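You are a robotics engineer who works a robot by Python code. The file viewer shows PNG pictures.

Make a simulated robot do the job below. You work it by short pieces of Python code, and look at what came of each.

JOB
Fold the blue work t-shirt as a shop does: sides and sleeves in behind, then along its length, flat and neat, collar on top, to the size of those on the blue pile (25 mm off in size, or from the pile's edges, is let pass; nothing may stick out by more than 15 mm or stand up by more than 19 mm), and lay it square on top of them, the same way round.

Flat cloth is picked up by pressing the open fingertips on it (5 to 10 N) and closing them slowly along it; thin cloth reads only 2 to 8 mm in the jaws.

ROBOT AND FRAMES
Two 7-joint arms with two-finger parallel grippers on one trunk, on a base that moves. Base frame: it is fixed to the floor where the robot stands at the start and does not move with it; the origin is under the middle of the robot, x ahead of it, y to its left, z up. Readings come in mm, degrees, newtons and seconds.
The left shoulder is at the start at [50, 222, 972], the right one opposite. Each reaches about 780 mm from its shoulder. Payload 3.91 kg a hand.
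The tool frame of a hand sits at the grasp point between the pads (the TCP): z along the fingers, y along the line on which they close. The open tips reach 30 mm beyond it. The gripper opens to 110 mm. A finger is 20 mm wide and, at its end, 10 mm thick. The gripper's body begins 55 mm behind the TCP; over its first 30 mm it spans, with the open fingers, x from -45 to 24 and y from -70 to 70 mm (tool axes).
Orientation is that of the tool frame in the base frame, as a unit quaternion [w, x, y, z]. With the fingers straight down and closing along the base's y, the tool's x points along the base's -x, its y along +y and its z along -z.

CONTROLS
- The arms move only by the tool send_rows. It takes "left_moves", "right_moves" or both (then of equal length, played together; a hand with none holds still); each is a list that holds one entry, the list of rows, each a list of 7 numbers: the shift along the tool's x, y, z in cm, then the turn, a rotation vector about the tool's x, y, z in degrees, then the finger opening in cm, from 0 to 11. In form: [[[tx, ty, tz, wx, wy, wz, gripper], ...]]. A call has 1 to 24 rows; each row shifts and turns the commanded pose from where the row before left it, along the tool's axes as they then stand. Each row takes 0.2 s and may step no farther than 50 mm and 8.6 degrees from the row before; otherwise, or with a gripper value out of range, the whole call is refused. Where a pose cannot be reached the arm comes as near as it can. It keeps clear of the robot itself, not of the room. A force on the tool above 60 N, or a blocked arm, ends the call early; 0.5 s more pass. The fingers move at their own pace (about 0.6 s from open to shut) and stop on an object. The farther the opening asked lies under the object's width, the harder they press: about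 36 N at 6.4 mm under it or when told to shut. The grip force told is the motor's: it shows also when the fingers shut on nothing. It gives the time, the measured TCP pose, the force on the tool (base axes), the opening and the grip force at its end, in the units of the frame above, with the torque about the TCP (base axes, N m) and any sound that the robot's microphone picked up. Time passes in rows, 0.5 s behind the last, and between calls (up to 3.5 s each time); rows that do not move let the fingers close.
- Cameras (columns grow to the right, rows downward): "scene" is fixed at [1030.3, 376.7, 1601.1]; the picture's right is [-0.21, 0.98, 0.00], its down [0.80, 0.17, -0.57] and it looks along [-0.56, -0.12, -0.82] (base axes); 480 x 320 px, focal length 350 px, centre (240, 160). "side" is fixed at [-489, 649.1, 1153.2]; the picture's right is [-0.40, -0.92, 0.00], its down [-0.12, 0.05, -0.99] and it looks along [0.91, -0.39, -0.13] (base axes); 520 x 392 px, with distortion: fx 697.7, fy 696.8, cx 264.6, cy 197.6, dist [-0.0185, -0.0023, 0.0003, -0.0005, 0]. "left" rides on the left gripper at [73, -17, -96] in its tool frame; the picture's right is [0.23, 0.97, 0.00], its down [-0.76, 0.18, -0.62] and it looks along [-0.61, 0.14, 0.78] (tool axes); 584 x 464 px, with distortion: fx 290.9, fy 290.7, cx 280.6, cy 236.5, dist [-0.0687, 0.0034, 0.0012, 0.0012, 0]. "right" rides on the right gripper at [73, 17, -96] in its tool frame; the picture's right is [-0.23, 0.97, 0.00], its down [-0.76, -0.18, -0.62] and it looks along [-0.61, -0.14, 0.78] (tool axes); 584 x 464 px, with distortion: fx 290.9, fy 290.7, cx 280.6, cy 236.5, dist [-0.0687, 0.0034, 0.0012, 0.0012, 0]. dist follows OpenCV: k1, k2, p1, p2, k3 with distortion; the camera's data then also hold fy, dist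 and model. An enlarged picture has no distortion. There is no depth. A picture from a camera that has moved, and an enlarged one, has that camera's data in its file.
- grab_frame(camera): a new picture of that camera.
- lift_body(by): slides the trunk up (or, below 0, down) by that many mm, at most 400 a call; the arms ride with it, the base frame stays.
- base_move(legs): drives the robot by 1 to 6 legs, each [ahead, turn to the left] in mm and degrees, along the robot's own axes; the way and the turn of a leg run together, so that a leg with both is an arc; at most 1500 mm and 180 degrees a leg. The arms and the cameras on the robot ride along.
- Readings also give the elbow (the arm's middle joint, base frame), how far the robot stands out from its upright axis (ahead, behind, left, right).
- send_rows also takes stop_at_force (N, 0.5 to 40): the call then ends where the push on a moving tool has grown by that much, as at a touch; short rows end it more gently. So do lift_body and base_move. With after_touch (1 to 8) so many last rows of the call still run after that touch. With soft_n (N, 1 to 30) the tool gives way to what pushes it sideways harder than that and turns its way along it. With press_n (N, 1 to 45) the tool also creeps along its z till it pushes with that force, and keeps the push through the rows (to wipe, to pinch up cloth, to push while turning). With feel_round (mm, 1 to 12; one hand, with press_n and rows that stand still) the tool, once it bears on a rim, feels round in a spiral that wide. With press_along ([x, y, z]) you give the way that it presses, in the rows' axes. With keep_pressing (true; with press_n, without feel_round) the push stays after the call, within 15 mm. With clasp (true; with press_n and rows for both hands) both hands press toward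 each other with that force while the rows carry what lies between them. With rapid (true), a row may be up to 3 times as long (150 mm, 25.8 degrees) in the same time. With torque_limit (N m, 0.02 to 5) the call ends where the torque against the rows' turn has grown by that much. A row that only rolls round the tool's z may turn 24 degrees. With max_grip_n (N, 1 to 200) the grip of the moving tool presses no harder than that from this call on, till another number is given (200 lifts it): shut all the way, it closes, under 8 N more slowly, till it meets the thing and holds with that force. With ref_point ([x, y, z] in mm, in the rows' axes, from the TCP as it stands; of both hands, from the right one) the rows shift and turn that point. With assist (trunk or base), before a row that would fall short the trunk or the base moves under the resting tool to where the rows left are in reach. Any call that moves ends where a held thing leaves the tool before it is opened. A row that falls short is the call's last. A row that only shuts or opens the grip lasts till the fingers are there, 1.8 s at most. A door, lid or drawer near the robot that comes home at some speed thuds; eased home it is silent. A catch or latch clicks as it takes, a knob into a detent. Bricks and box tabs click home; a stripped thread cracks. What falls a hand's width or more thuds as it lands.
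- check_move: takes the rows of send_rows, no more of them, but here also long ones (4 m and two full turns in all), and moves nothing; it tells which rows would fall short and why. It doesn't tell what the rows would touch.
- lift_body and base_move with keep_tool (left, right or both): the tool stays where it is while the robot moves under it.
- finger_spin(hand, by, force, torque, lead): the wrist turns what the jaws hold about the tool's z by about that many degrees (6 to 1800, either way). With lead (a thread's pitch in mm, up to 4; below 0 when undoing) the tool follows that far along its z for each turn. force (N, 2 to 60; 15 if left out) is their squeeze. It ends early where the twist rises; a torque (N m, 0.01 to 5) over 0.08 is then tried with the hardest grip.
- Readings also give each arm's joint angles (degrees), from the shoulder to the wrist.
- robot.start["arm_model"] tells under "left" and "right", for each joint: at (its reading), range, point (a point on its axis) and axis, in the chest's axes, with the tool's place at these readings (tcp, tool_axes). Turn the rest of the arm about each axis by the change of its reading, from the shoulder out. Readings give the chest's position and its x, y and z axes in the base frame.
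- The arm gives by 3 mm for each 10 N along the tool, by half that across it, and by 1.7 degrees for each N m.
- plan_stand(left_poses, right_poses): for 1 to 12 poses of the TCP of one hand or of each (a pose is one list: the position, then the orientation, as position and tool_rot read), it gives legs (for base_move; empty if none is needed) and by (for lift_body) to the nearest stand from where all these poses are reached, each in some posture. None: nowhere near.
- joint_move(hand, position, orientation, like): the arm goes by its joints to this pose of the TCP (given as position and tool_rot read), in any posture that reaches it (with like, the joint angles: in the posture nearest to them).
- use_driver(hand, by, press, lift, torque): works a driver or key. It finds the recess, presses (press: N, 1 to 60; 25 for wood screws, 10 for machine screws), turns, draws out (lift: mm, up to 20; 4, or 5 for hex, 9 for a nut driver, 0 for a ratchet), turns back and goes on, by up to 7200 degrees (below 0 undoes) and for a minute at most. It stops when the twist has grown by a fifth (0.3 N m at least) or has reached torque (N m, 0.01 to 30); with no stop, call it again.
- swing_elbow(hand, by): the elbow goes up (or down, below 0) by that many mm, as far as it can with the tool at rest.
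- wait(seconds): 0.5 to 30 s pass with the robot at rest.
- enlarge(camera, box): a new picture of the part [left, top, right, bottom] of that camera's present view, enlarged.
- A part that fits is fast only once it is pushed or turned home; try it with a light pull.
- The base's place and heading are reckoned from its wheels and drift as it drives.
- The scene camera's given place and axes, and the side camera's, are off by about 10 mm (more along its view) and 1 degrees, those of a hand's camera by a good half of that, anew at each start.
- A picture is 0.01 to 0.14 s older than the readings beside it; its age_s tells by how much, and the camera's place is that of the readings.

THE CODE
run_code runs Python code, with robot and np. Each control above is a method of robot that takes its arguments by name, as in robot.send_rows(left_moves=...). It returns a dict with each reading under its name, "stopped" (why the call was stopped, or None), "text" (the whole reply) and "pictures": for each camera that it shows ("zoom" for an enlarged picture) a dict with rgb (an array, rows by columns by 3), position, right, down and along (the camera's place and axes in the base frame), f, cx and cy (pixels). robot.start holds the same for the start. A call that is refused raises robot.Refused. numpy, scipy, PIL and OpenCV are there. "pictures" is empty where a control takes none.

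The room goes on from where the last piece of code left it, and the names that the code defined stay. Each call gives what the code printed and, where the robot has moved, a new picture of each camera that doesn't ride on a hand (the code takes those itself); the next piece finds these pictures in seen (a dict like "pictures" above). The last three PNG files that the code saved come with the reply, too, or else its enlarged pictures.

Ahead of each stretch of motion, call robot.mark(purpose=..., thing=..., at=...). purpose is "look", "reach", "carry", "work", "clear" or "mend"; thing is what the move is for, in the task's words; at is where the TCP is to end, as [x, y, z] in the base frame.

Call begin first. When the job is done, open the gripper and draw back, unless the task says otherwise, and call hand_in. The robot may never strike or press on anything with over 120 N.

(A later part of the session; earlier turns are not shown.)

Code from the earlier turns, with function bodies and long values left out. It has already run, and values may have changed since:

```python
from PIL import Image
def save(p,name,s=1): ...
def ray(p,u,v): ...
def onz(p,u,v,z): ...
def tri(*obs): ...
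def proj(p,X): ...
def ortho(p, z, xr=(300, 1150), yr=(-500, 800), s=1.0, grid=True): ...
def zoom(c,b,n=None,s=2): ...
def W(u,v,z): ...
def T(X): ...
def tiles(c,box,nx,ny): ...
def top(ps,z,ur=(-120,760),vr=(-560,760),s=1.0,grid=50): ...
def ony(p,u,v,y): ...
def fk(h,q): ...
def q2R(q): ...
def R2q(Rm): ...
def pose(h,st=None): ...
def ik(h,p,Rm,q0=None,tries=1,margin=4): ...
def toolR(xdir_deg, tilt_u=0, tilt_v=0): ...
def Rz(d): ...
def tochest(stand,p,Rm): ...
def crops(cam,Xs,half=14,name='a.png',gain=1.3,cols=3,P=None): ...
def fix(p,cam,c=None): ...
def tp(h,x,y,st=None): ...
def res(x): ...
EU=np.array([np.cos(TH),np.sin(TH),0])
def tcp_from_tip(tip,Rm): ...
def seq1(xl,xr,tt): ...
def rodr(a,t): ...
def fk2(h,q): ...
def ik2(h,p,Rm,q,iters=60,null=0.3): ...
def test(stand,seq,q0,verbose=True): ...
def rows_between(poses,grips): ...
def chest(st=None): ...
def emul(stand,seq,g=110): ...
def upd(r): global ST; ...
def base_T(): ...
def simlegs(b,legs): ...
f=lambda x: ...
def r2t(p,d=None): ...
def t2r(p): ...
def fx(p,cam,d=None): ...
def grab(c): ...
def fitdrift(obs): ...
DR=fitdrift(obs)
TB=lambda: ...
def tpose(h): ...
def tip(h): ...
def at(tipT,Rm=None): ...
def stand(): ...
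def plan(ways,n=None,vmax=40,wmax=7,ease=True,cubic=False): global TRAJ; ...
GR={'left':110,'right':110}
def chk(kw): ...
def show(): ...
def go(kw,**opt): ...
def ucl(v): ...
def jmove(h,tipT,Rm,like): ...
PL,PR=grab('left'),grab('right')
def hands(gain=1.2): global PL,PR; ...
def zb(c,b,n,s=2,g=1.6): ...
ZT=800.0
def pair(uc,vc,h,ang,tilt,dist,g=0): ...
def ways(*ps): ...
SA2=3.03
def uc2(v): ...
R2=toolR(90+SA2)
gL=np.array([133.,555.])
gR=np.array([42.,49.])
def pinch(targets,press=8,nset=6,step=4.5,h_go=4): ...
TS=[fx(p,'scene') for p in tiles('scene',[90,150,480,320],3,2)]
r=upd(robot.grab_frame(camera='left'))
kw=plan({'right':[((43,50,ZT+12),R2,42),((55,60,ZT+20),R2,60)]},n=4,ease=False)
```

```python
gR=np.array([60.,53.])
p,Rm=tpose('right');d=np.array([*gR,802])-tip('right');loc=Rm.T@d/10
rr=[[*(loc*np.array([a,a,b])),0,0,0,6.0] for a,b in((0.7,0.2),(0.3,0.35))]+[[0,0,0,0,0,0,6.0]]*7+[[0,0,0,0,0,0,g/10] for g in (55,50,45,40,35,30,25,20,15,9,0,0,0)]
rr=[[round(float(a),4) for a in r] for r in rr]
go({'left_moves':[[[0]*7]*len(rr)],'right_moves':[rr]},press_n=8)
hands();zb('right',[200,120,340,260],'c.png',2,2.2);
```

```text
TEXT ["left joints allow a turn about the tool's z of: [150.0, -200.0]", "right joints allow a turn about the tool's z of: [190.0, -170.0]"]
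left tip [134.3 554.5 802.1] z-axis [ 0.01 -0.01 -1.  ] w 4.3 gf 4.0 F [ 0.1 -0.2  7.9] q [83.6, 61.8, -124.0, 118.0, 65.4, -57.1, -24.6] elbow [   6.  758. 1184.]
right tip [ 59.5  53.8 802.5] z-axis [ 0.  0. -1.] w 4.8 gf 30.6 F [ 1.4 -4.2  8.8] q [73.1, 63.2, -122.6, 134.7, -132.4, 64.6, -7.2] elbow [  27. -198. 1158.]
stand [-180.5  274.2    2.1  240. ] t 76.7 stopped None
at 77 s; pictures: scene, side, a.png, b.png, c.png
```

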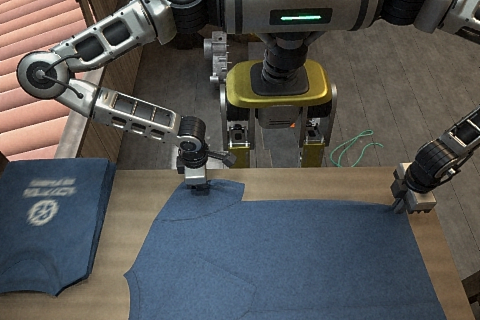

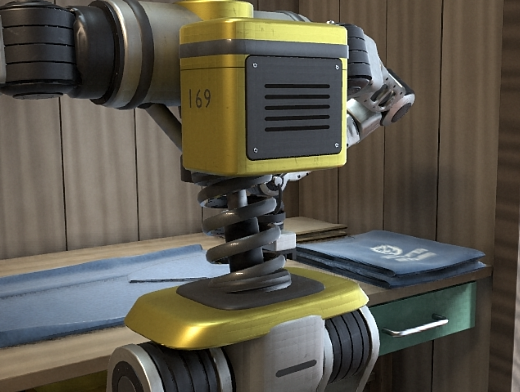

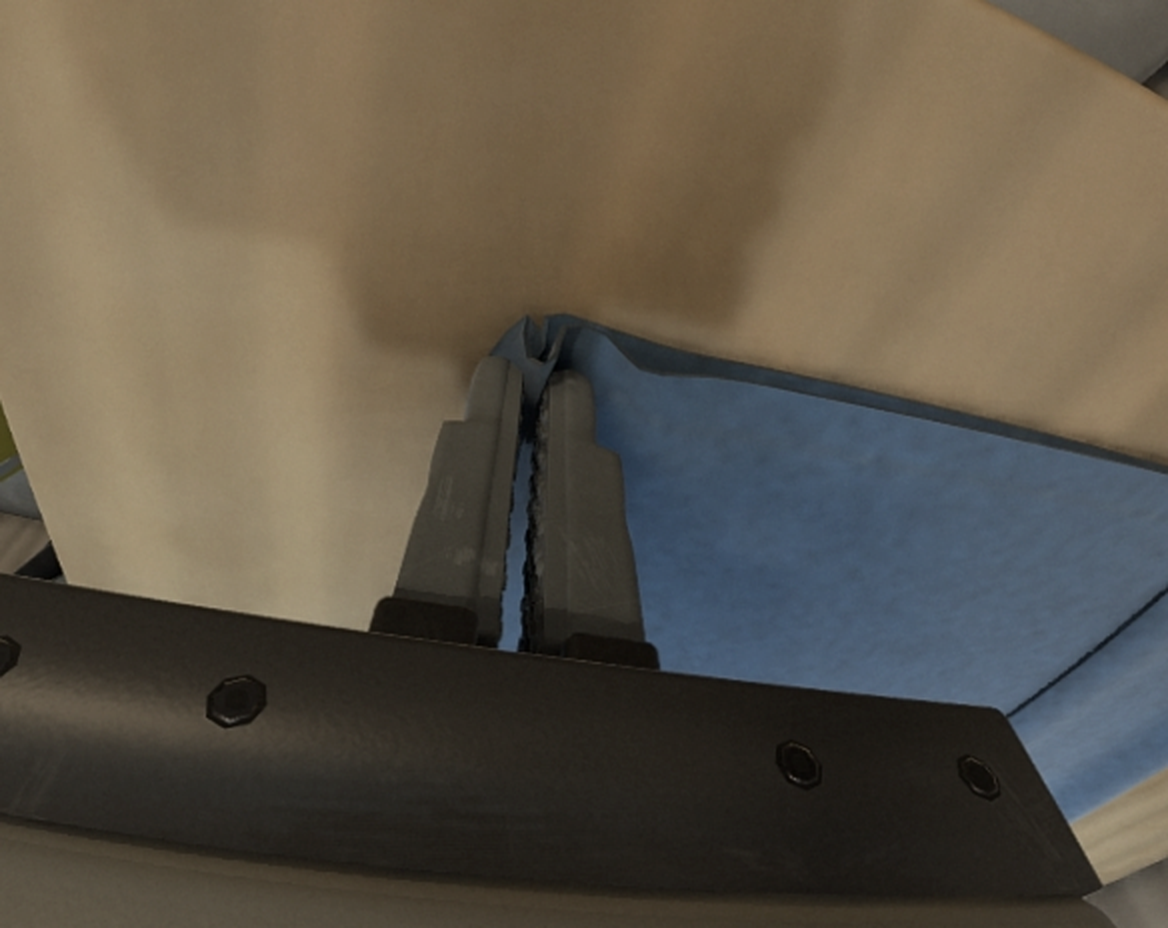

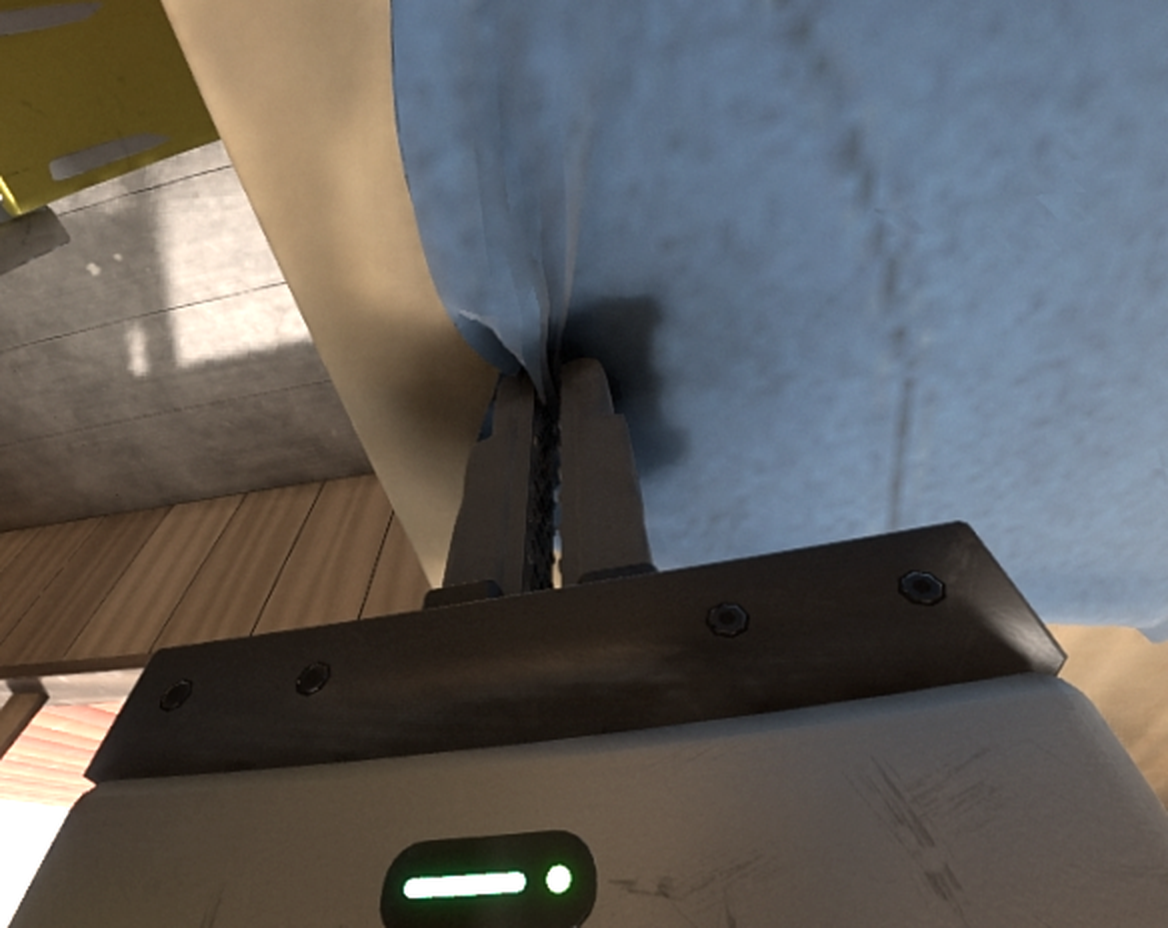

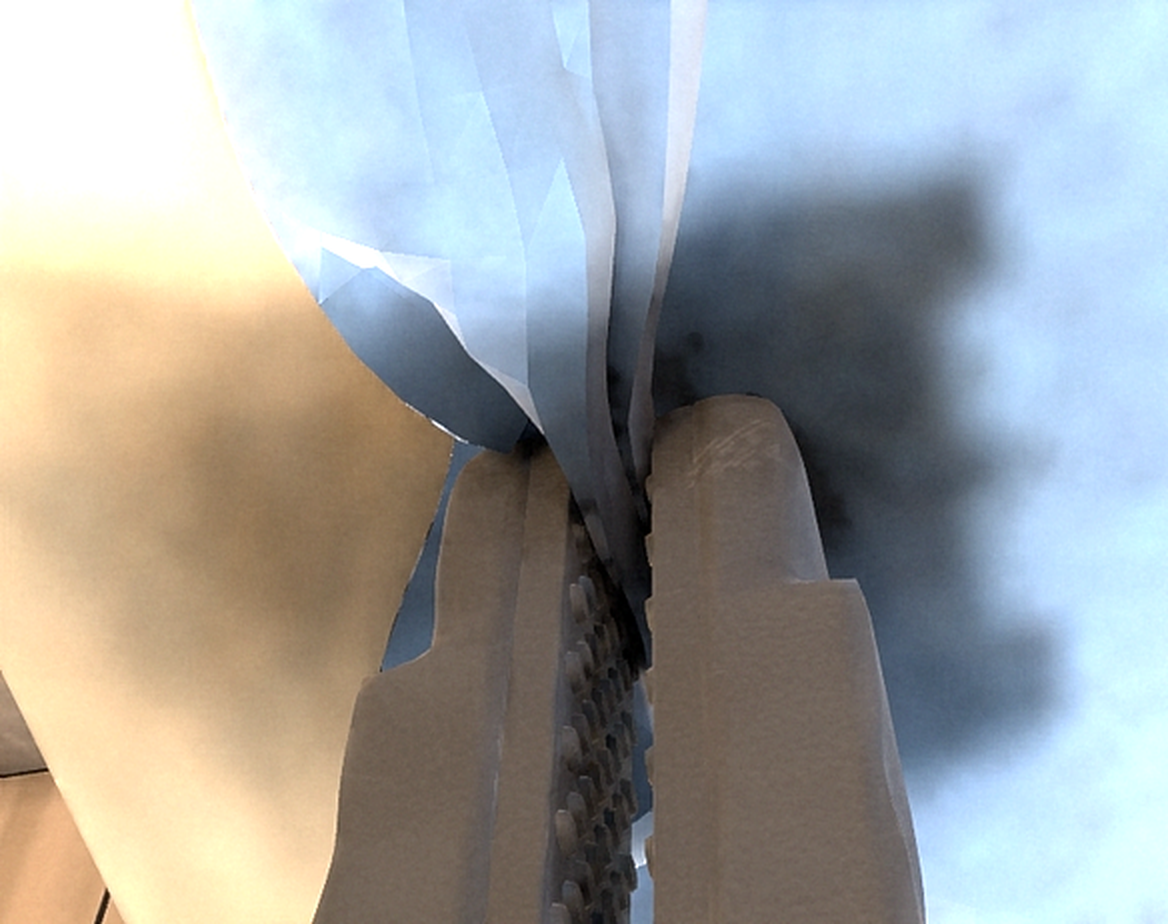

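```python
TS=[fx(p,'scene') for p in tiles('scene',[90,150,480,320],3,2)]
Image.fromarray(top(TS,805,(-20,400),(-180,660),1.7)).save('a.png')
```

```text
at 77 s; pictures: a.png
```

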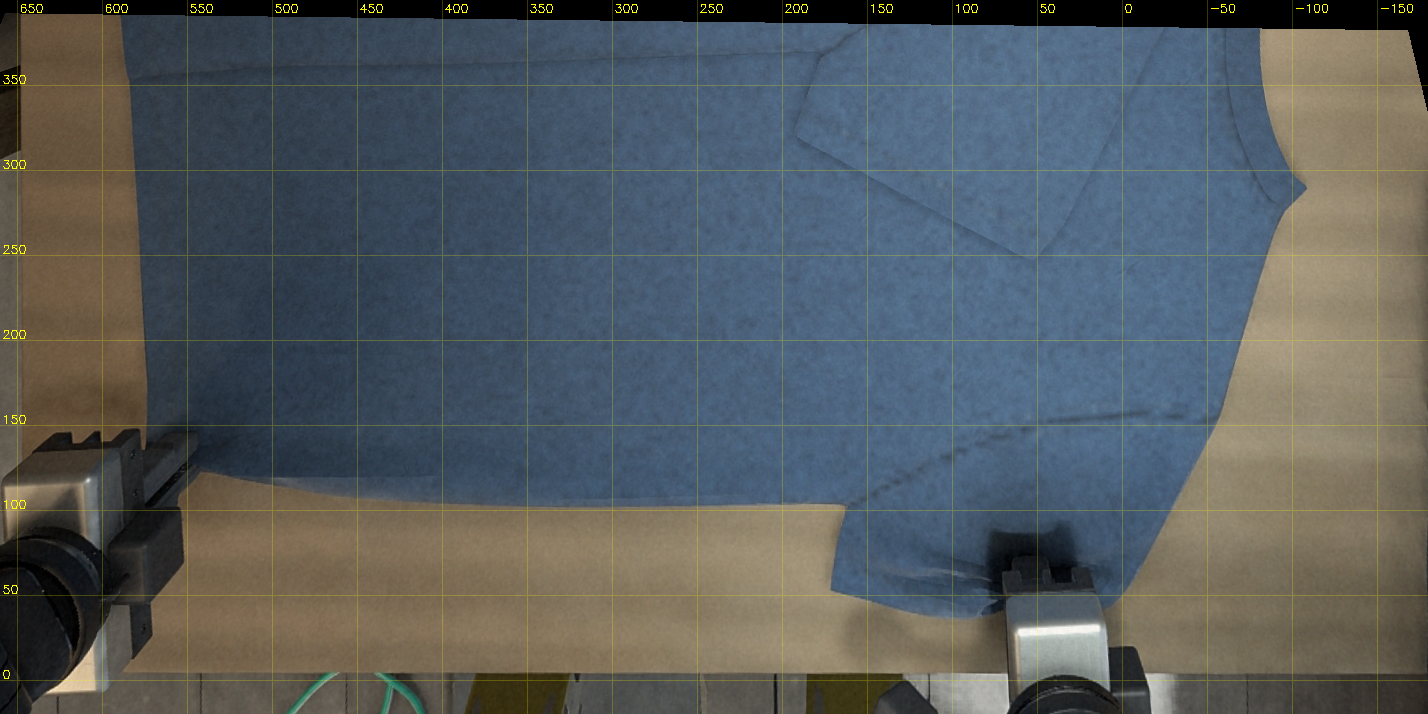

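```python
tL,tR=tip('left'),tip('right')
eL=np.array([224,558.5,ZT+22]);eR=np.array([339,66,ZT+19])
def arc(a,b,H,t,g=0,tilt=0,R0=None):
    s=(1-np.cos(np.pi*t))/2;p=a+(b-a)*s;p[2]+=H*np.sin(np.pi*t)
    return (p,Rz(SA2)@toolR(90,tilt*s),g)
ts=[0.12,0.25,0.38,0.5,0.62,0.75,0.88,1]
w={'left':[arc(tL,eL,40,t,0,-35) for t in ts],'right':[arc(tR,eR,112,t,0,-20) for t in ts]}
kw=plan(w,n=20,cubic=True)
kw['left_moves'][0]=[[0,0,0,0,0,0,0.9],[0]*7]+kw['left_moves'][0]
kw['right_moves'][0]=[[0]*7,[0]*7]+kw['right_moves'][0]
r=robot.check_move(**kw);print(r['text'])
if 'every row is in reach' in r['text']:
    robot.mark(purpose='work',thing='blue work t-shirt: fold the second side and sleeve in',at=at(eR,w['right'][-1][1]))
    go(kw);hands()
    TS=[fx(p,'scene') for p in tiles('scene',[90,150,480,320],3,2)]
    Image.fromarray(top(TS,810,(-20,400),(-180,660),1.7)).save('c.png')
```

```text
left rows 20 max step 9 mm 2.6 deg
right rows 20 max step 22 mm 1.5 deg
every row is in reach
TEXT ["left joints allow a turn about the tool's z of: [100.0, -250.0]", "right joints allow a turn about the tool's z of: [250.0, -100.0]"]
left tip [223.3 558.7 817.8] z-axis [-0.58 -0.03 -0.81] w 3.1 gf 22.3 F [-0.1 -1.4 -0.1] q [76.8, 30.1, -114.1, 54.4, 113.3, -91.4, -68.4] elbow [ 115.  641. 1144.]
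right tip [339.5  66.7 815.4] z-axis [-0.34 -0.01 -0.94] w 4.8 gf 30.7 F [ 0.6 -1.4  2.9] q [74.6, 17.1, -104.1, 35.1, -77.1, 86.5, -73.9] elbow [ 159.   -5. 1131.]
stand [-179.8  274.4    2.1  241.3] t 83.0 stopped None
at 83 s; pictures: scene, side, a.png, b.png, c.png
```

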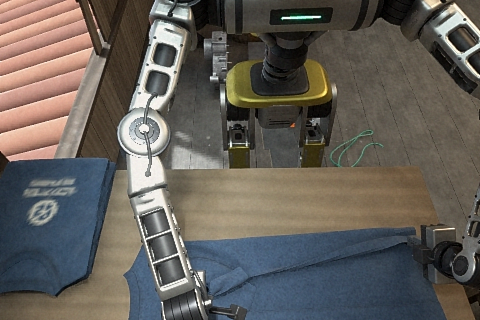

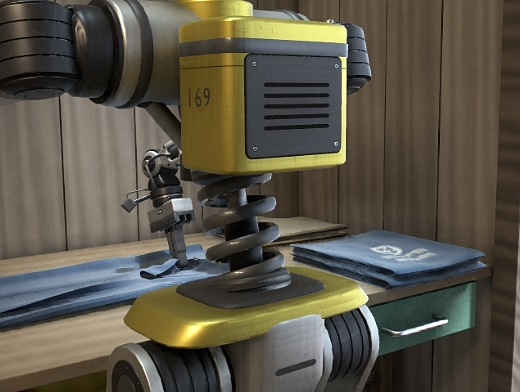

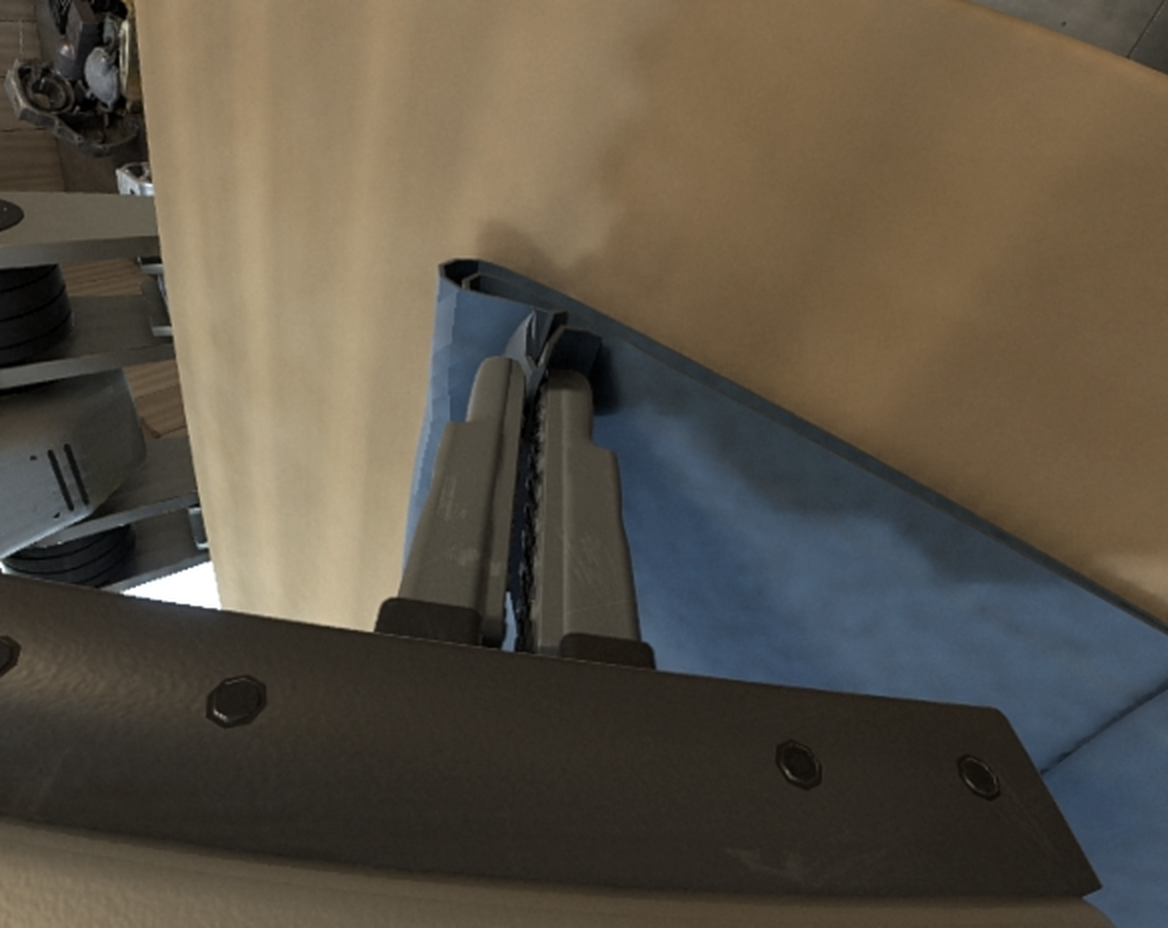

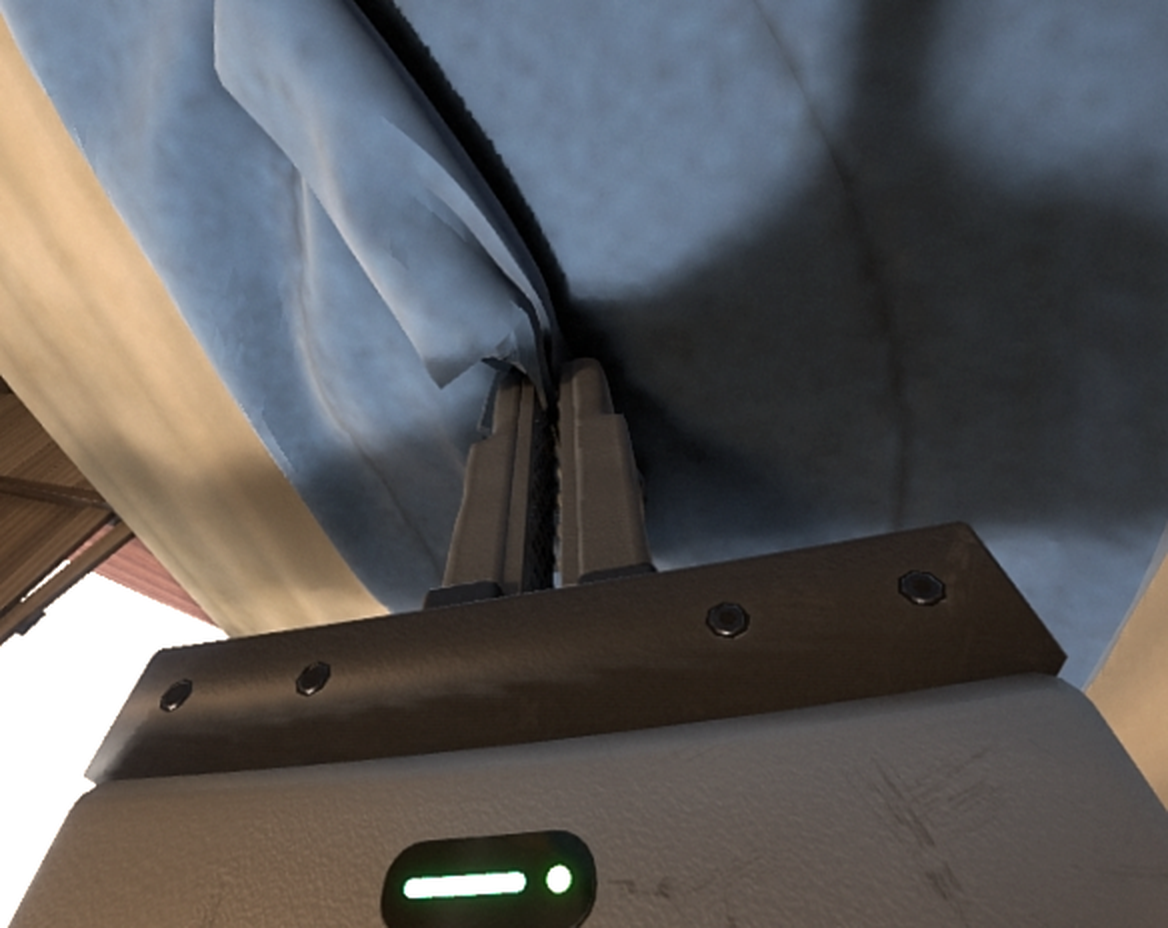

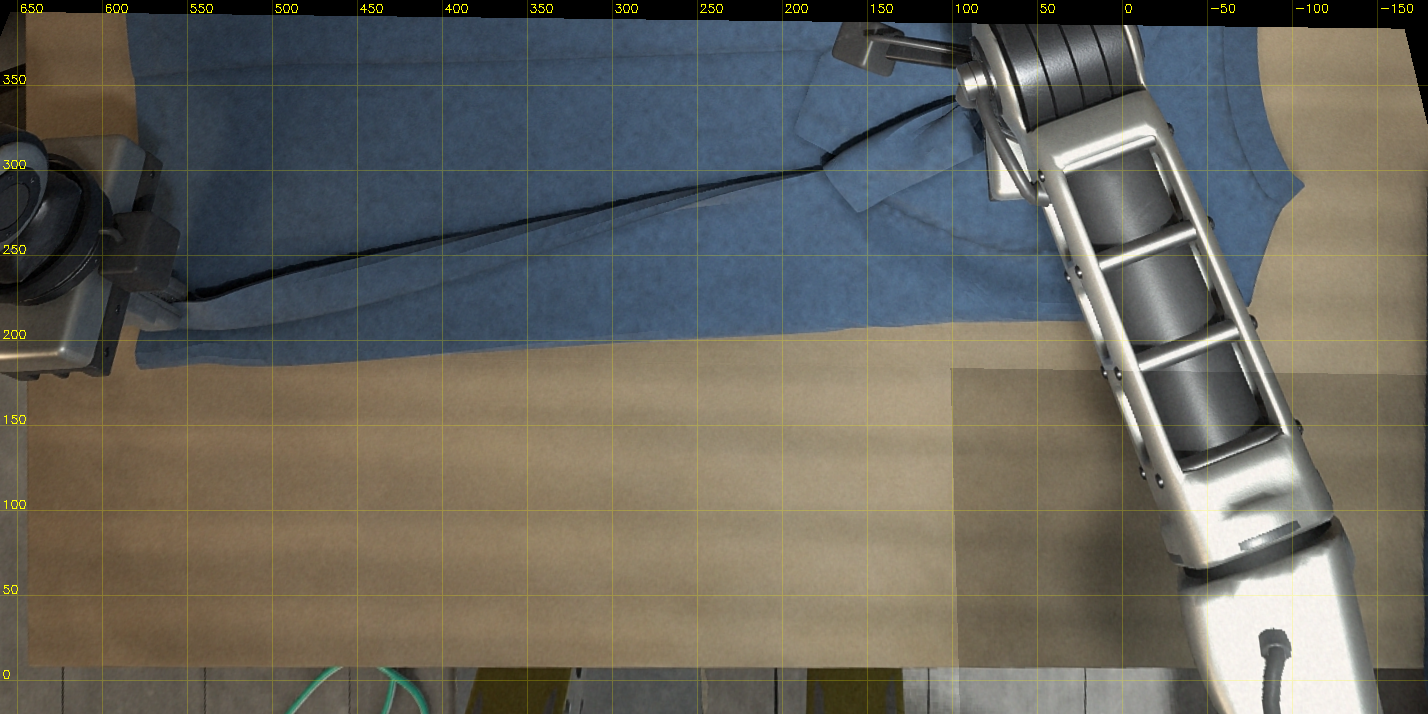

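```python
robot.mark(purpose='clear',thing='blue work t-shirt, second side fold',at=at((290,560,ZT+150)))
GR.update(left=14,right=14)
RR_=lambda t:Rz(SA2)@toolR(90,t)
w={'left':[((238,559,ZT+20),RR_(-22),18),((256,560,ZT+17),RR_(-8),20),((278,561,ZT+22),RR_(0),22),((290,561,ZT+70),RR_(0),36),((290,560,ZT+160),RR_(0),60)],
   'right':[((355,67,ZT+19),RR_(-12),18),((378,68,ZT+20),RR_(-4),20),((405,70,ZT+26),RR_(4),22),((410,85,ZT+75),RR_(6),36),((380,140,ZT+170),RR_(6),60)]}
kw=plan(w,vmax=20,wmax=5)
for k in kw: kw[k][0].insert(0,[0,0,-0.2,0,0,0,1.4]);kw[k][0][1][2]+=0.2
r=robot.check_move(**kw);print(r['text'])
if 'every row is in reach' in r['text']:
    go(kw);hands()
    TS=[fx(p,'scene') for p in tiles('scene',[90,150,480,320],3,2)]
    Image.fromarray(top(TS,810,(100,400),(-180,660),1.7)).save('c.png')
```

```text
left rows 18 max step 21 mm 4.7 deg
right rows 18 max step 22 mm 4.7 deg
every row is in reach
TEXT ["left joints allow a turn about the tool's z of: [120.0, -220.0]", "right joints allow a turn about the tool's z of: [220.0, -120.0]"]
left tip [289.8 560.3 959.4] z-axis [ 0.  0. -1.] w 58.3 gf 0.1 F [-0.2 -1.4 -1.6] q [101.8, 49.5, -112.9, 92.7, 97.2, -75.9, -48.3] elbow [  59.  720. 1247.]
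right tip [379.6 141.1 969.4] z-axis [ 0.1  -0.   -0.99] w 58.8 gf 0.1 F [ 2.5 -0.2 -0.6] q [96.2, 27.7, -105.0, 75.4, -86.0, 76.1, -43.9] elbow [ 154.  -57. 1236.]
stand [-179.7  274.5    2.1  240. ] t 87.2 stopped None
at 87 s; pictures: scene, side, a.png, b.png, c.png
```

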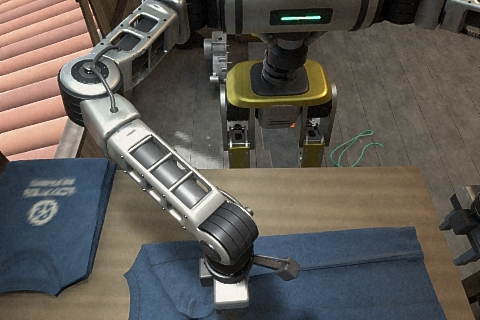

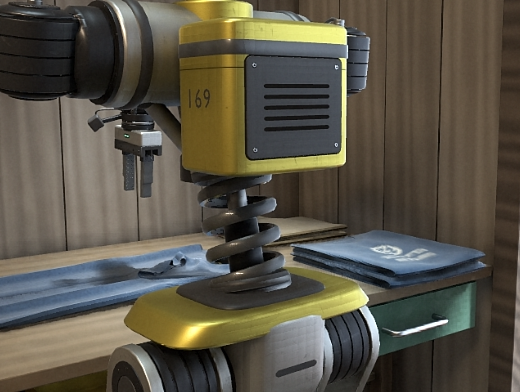

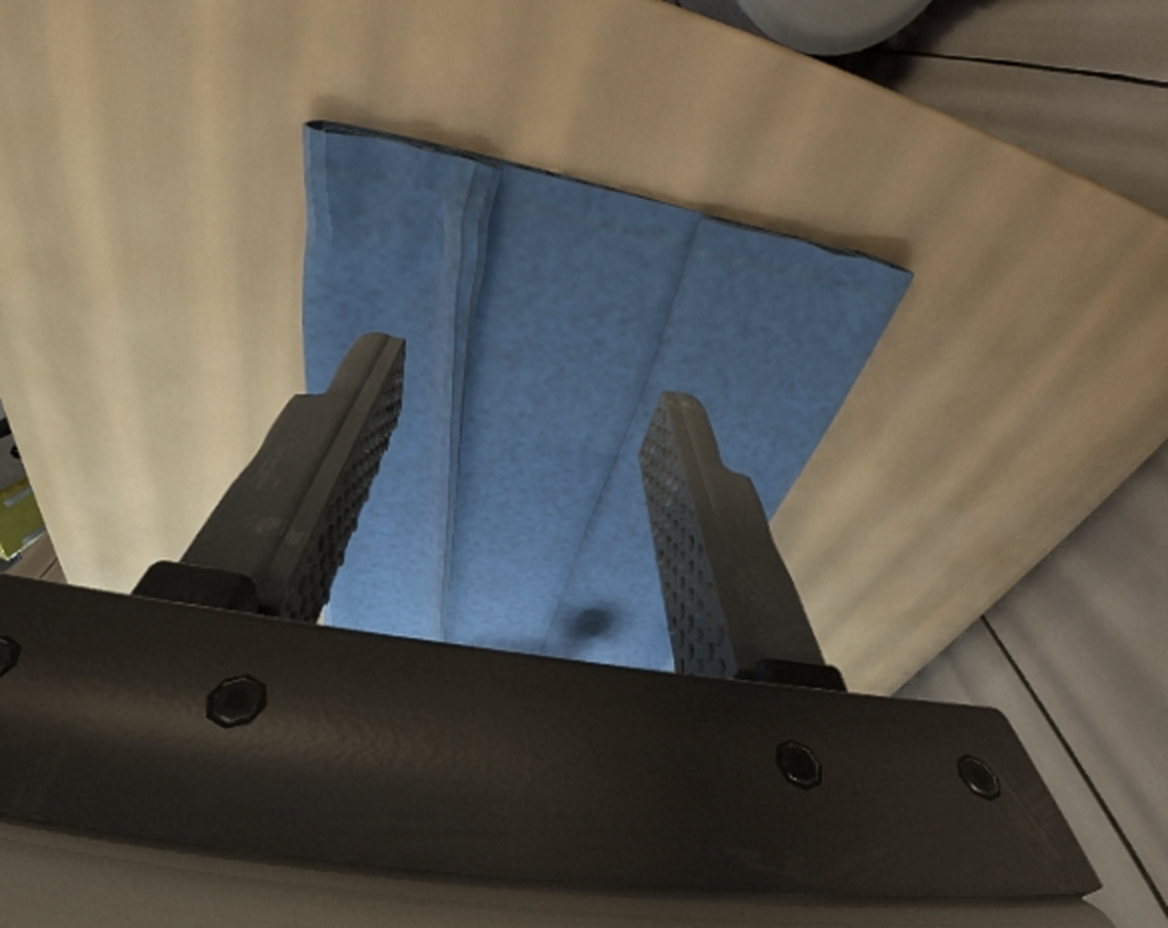

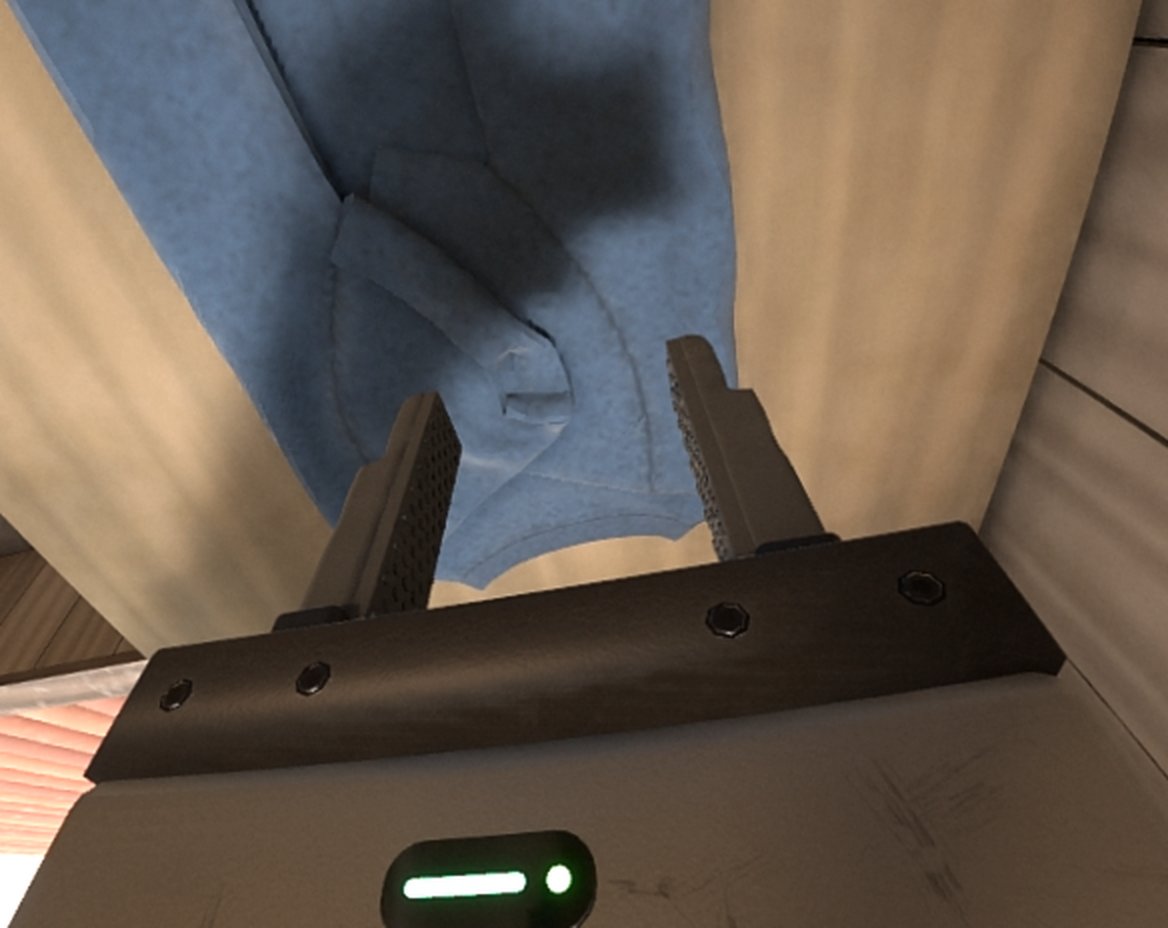

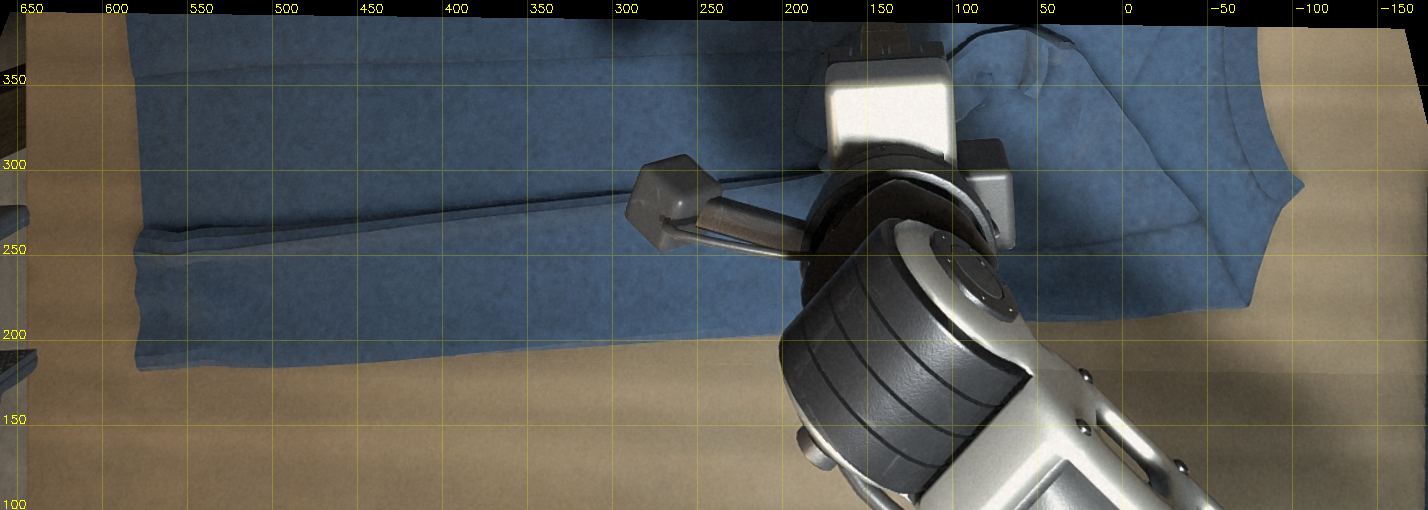

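```python
ZR=zb('right',[145,70,325,250],'a.png',2,2.0)
ZDs=zb('side',[110,230,230,300],'b.png',2.4,1.5)
Image.fromarray(np.clip(top(fx(ZR,'right'),818,(240,420),(-20,220),4,20)*1.7,0,255).astype(np.uint8)).save('c.png')
```

```text
at 87 s; pictures: a.png, b.png, c.png
```

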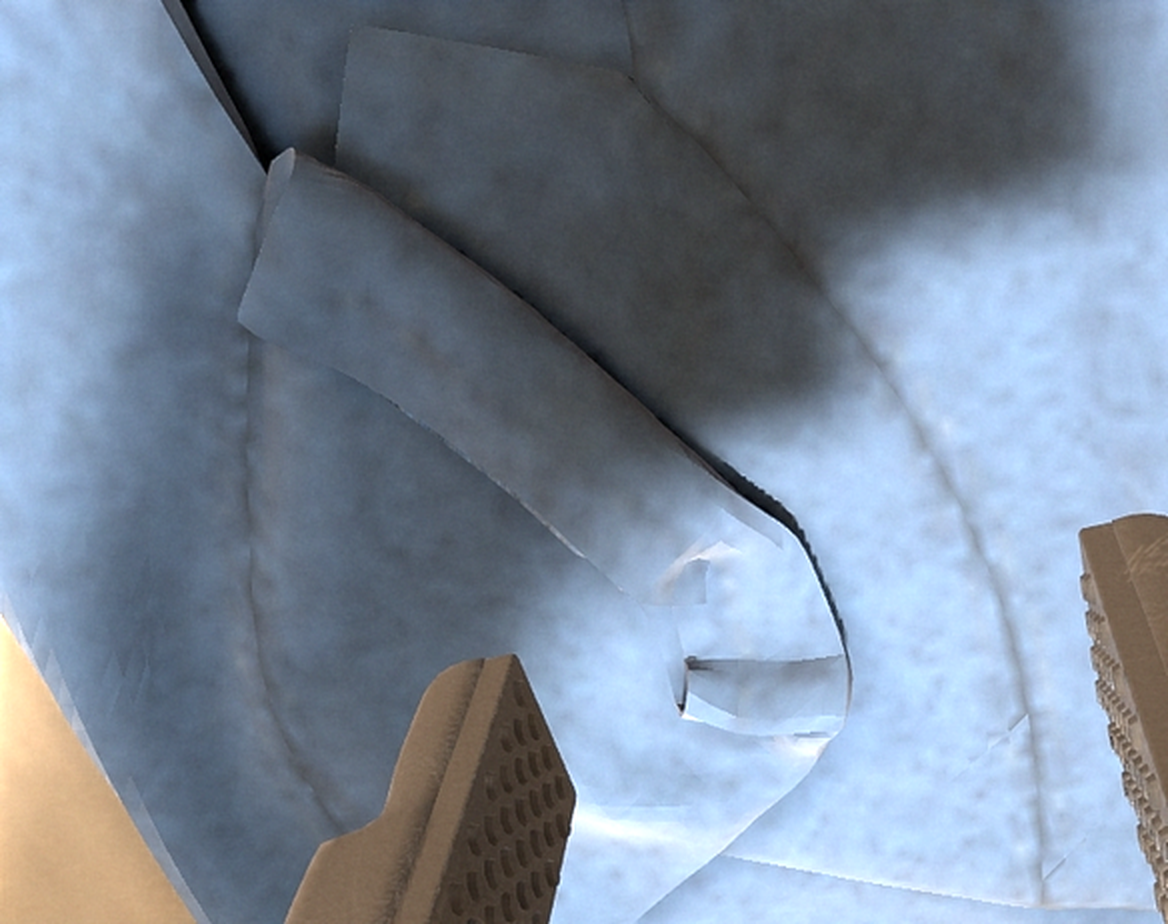

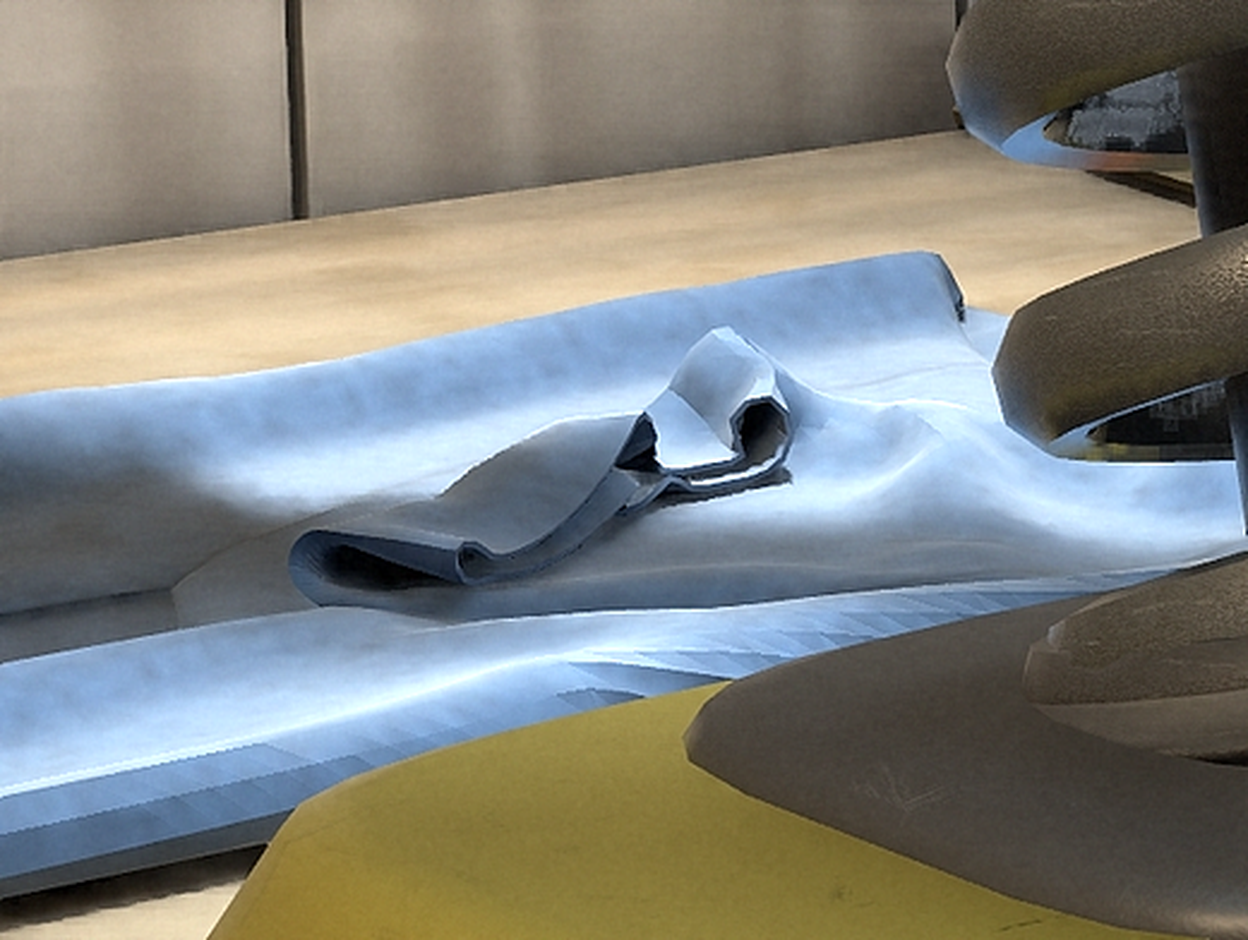

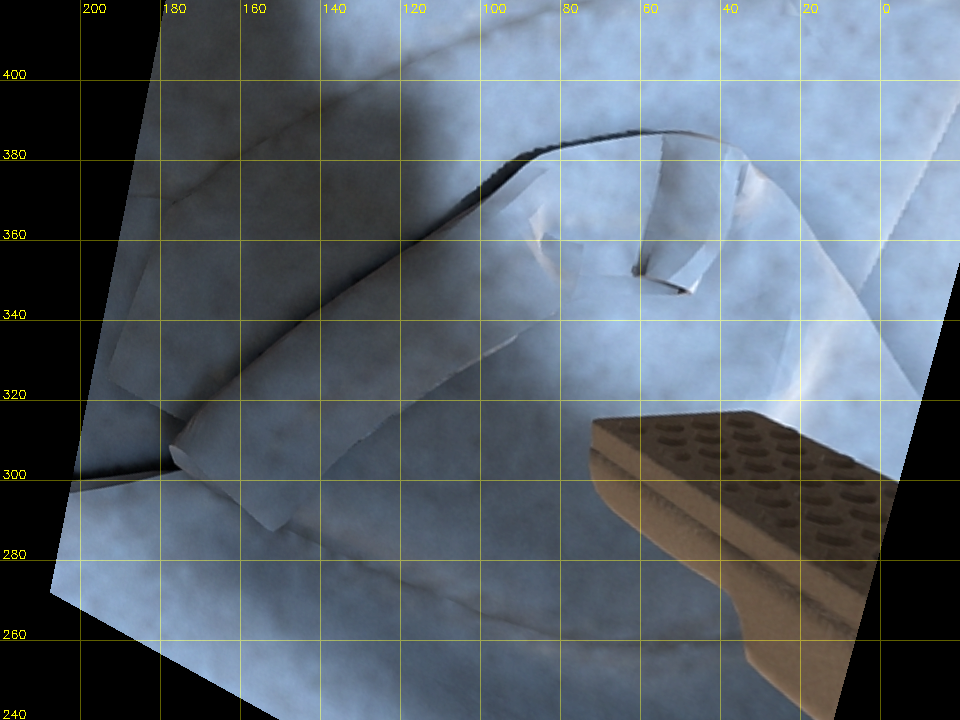

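```python
a,b=fx(ZR,'right'),fx(ZDs,'side')
for n,p,q in(('corner top',(240,318),(466,543)),('fold end',(292,150),(292,560)),('loop top',(683,712),(762,400)),('kink',(660,590),(645,415)),('loop far top',(845,700),(722,328)),('sleeve1 armpit',(630,75),(175,590)),('wrinkle',(600,815),(935,440))):
    X,e=tri((a,p[0]/2,p[1]/2),(b,q[0]/2.4,q[1]/2.4));print(n,T(X).round(1),e)
```

```text
corner top [290.3 153.5 825.9] [0.6, 0.6]
fold end [310.  178.4 822.8] [0.5, 0.5]
loop top [349.4  56.4 829.2] [1.4, 1.4]
kink [351.   84.  828.6] [0.7, 0.7]
loop far top [383.9  50.1 834.8] [2.3, 2.3]
sleeve1 armpit [369.2 175.6 804.2] [0.7, 0.7]
wrinkle [323.3  31.  823.1] [2.5, 2.5]
at 87 s; pictures: none, as the robot has not moved
```

```python
n_=np.array([np.cos(np.radians(28)),np.sin(np.radians(28))]);c0=np.array([312.,86.]);RS=toolR(28)
robot.mark(purpose='mend',thing='blue work t-shirt: smooth the turned-back cuff flat',at=at((*(c0+95*n_),818)))
kw=plan({'right':[((*(c0+5*n_),880),toolR(40),66),((*(c0-2*n_),838),RS,68),((*c0,818),RS,68)]},vmax=28,wmax=7)
r=robot.check_move(**kw);print(r['text'])
if 'every row is in reach' in r['text']:
    go(kw)
    kw=plan({'right':[((*(c0+45*n_),817),RS,68),((*(c0+92*n_),817),RS,68),((*(c0+108*n_),835),RS,68),((*(c0+105*n_),900),RS,68)]},vmax=12)
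    go(kw);hands();ZDs=zb('side',[110,230,230,300],'c.png',2.4,1.5)
```

```text
right rows 13 max step 23 mm 6.2 deg
every row is in reach
TEXT ["right joints allow a turn about the tool's z of: [150.0, -190.0]"]
left tip [289.9 560.1 959.5] z-axis [ 0. -0. -1.] w 58.3 gf 0.0 F [-1.1 -1.3 -0.7] q [101.9, 49.5, -112.9, 92.8, 97.2, -76.0, -48.3] elbow [  58.  720. 1247.]
right tip [312.6  85.7 817.1] z-axis [ 0.  0. -1.] w 67.7 gf 0.2 F [ 0.3 -1.5  3.6] q [82.4, 36.1, -112.5, 81.9, -92.6, 62.3, 21.6] elbow [ 132.  -97. 1171.]
stand [-179.7  274.4    2.1  239.5] t 90.1 stopped None
right rows 18 max step 13 mm 0.1 deg
TEXT ["right joints allow a turn about the tool's z of: [160.0, -180.0]"]
left tip [289.8 560.1 959.5] z-axis [ 0.  0. -1.] w 58.3 gf 0.0 F [-1.  -1.3 -0.8] q [101.9, 49.5, -112.9, 92.7, 97.2, -76.0, -48.3] elbow [  58.  720. 1247.]
right tip [404.4 135.3 901. ] z-axis [ 0.    0.01 -1.  ] w 67.7 gf 0.0 F [ 2.2 -1.3  0.2] q [86.8, 19.4, -104.6, 54.4, -83.1, 75.2, 8.4] elbow [ 167.  -16. 1191.]
stand [-179.8  274.4    2.1  239.5] t 94.1 stopped None
at 94 s; pictures: scene, side, a.png, b.png, c.png
```

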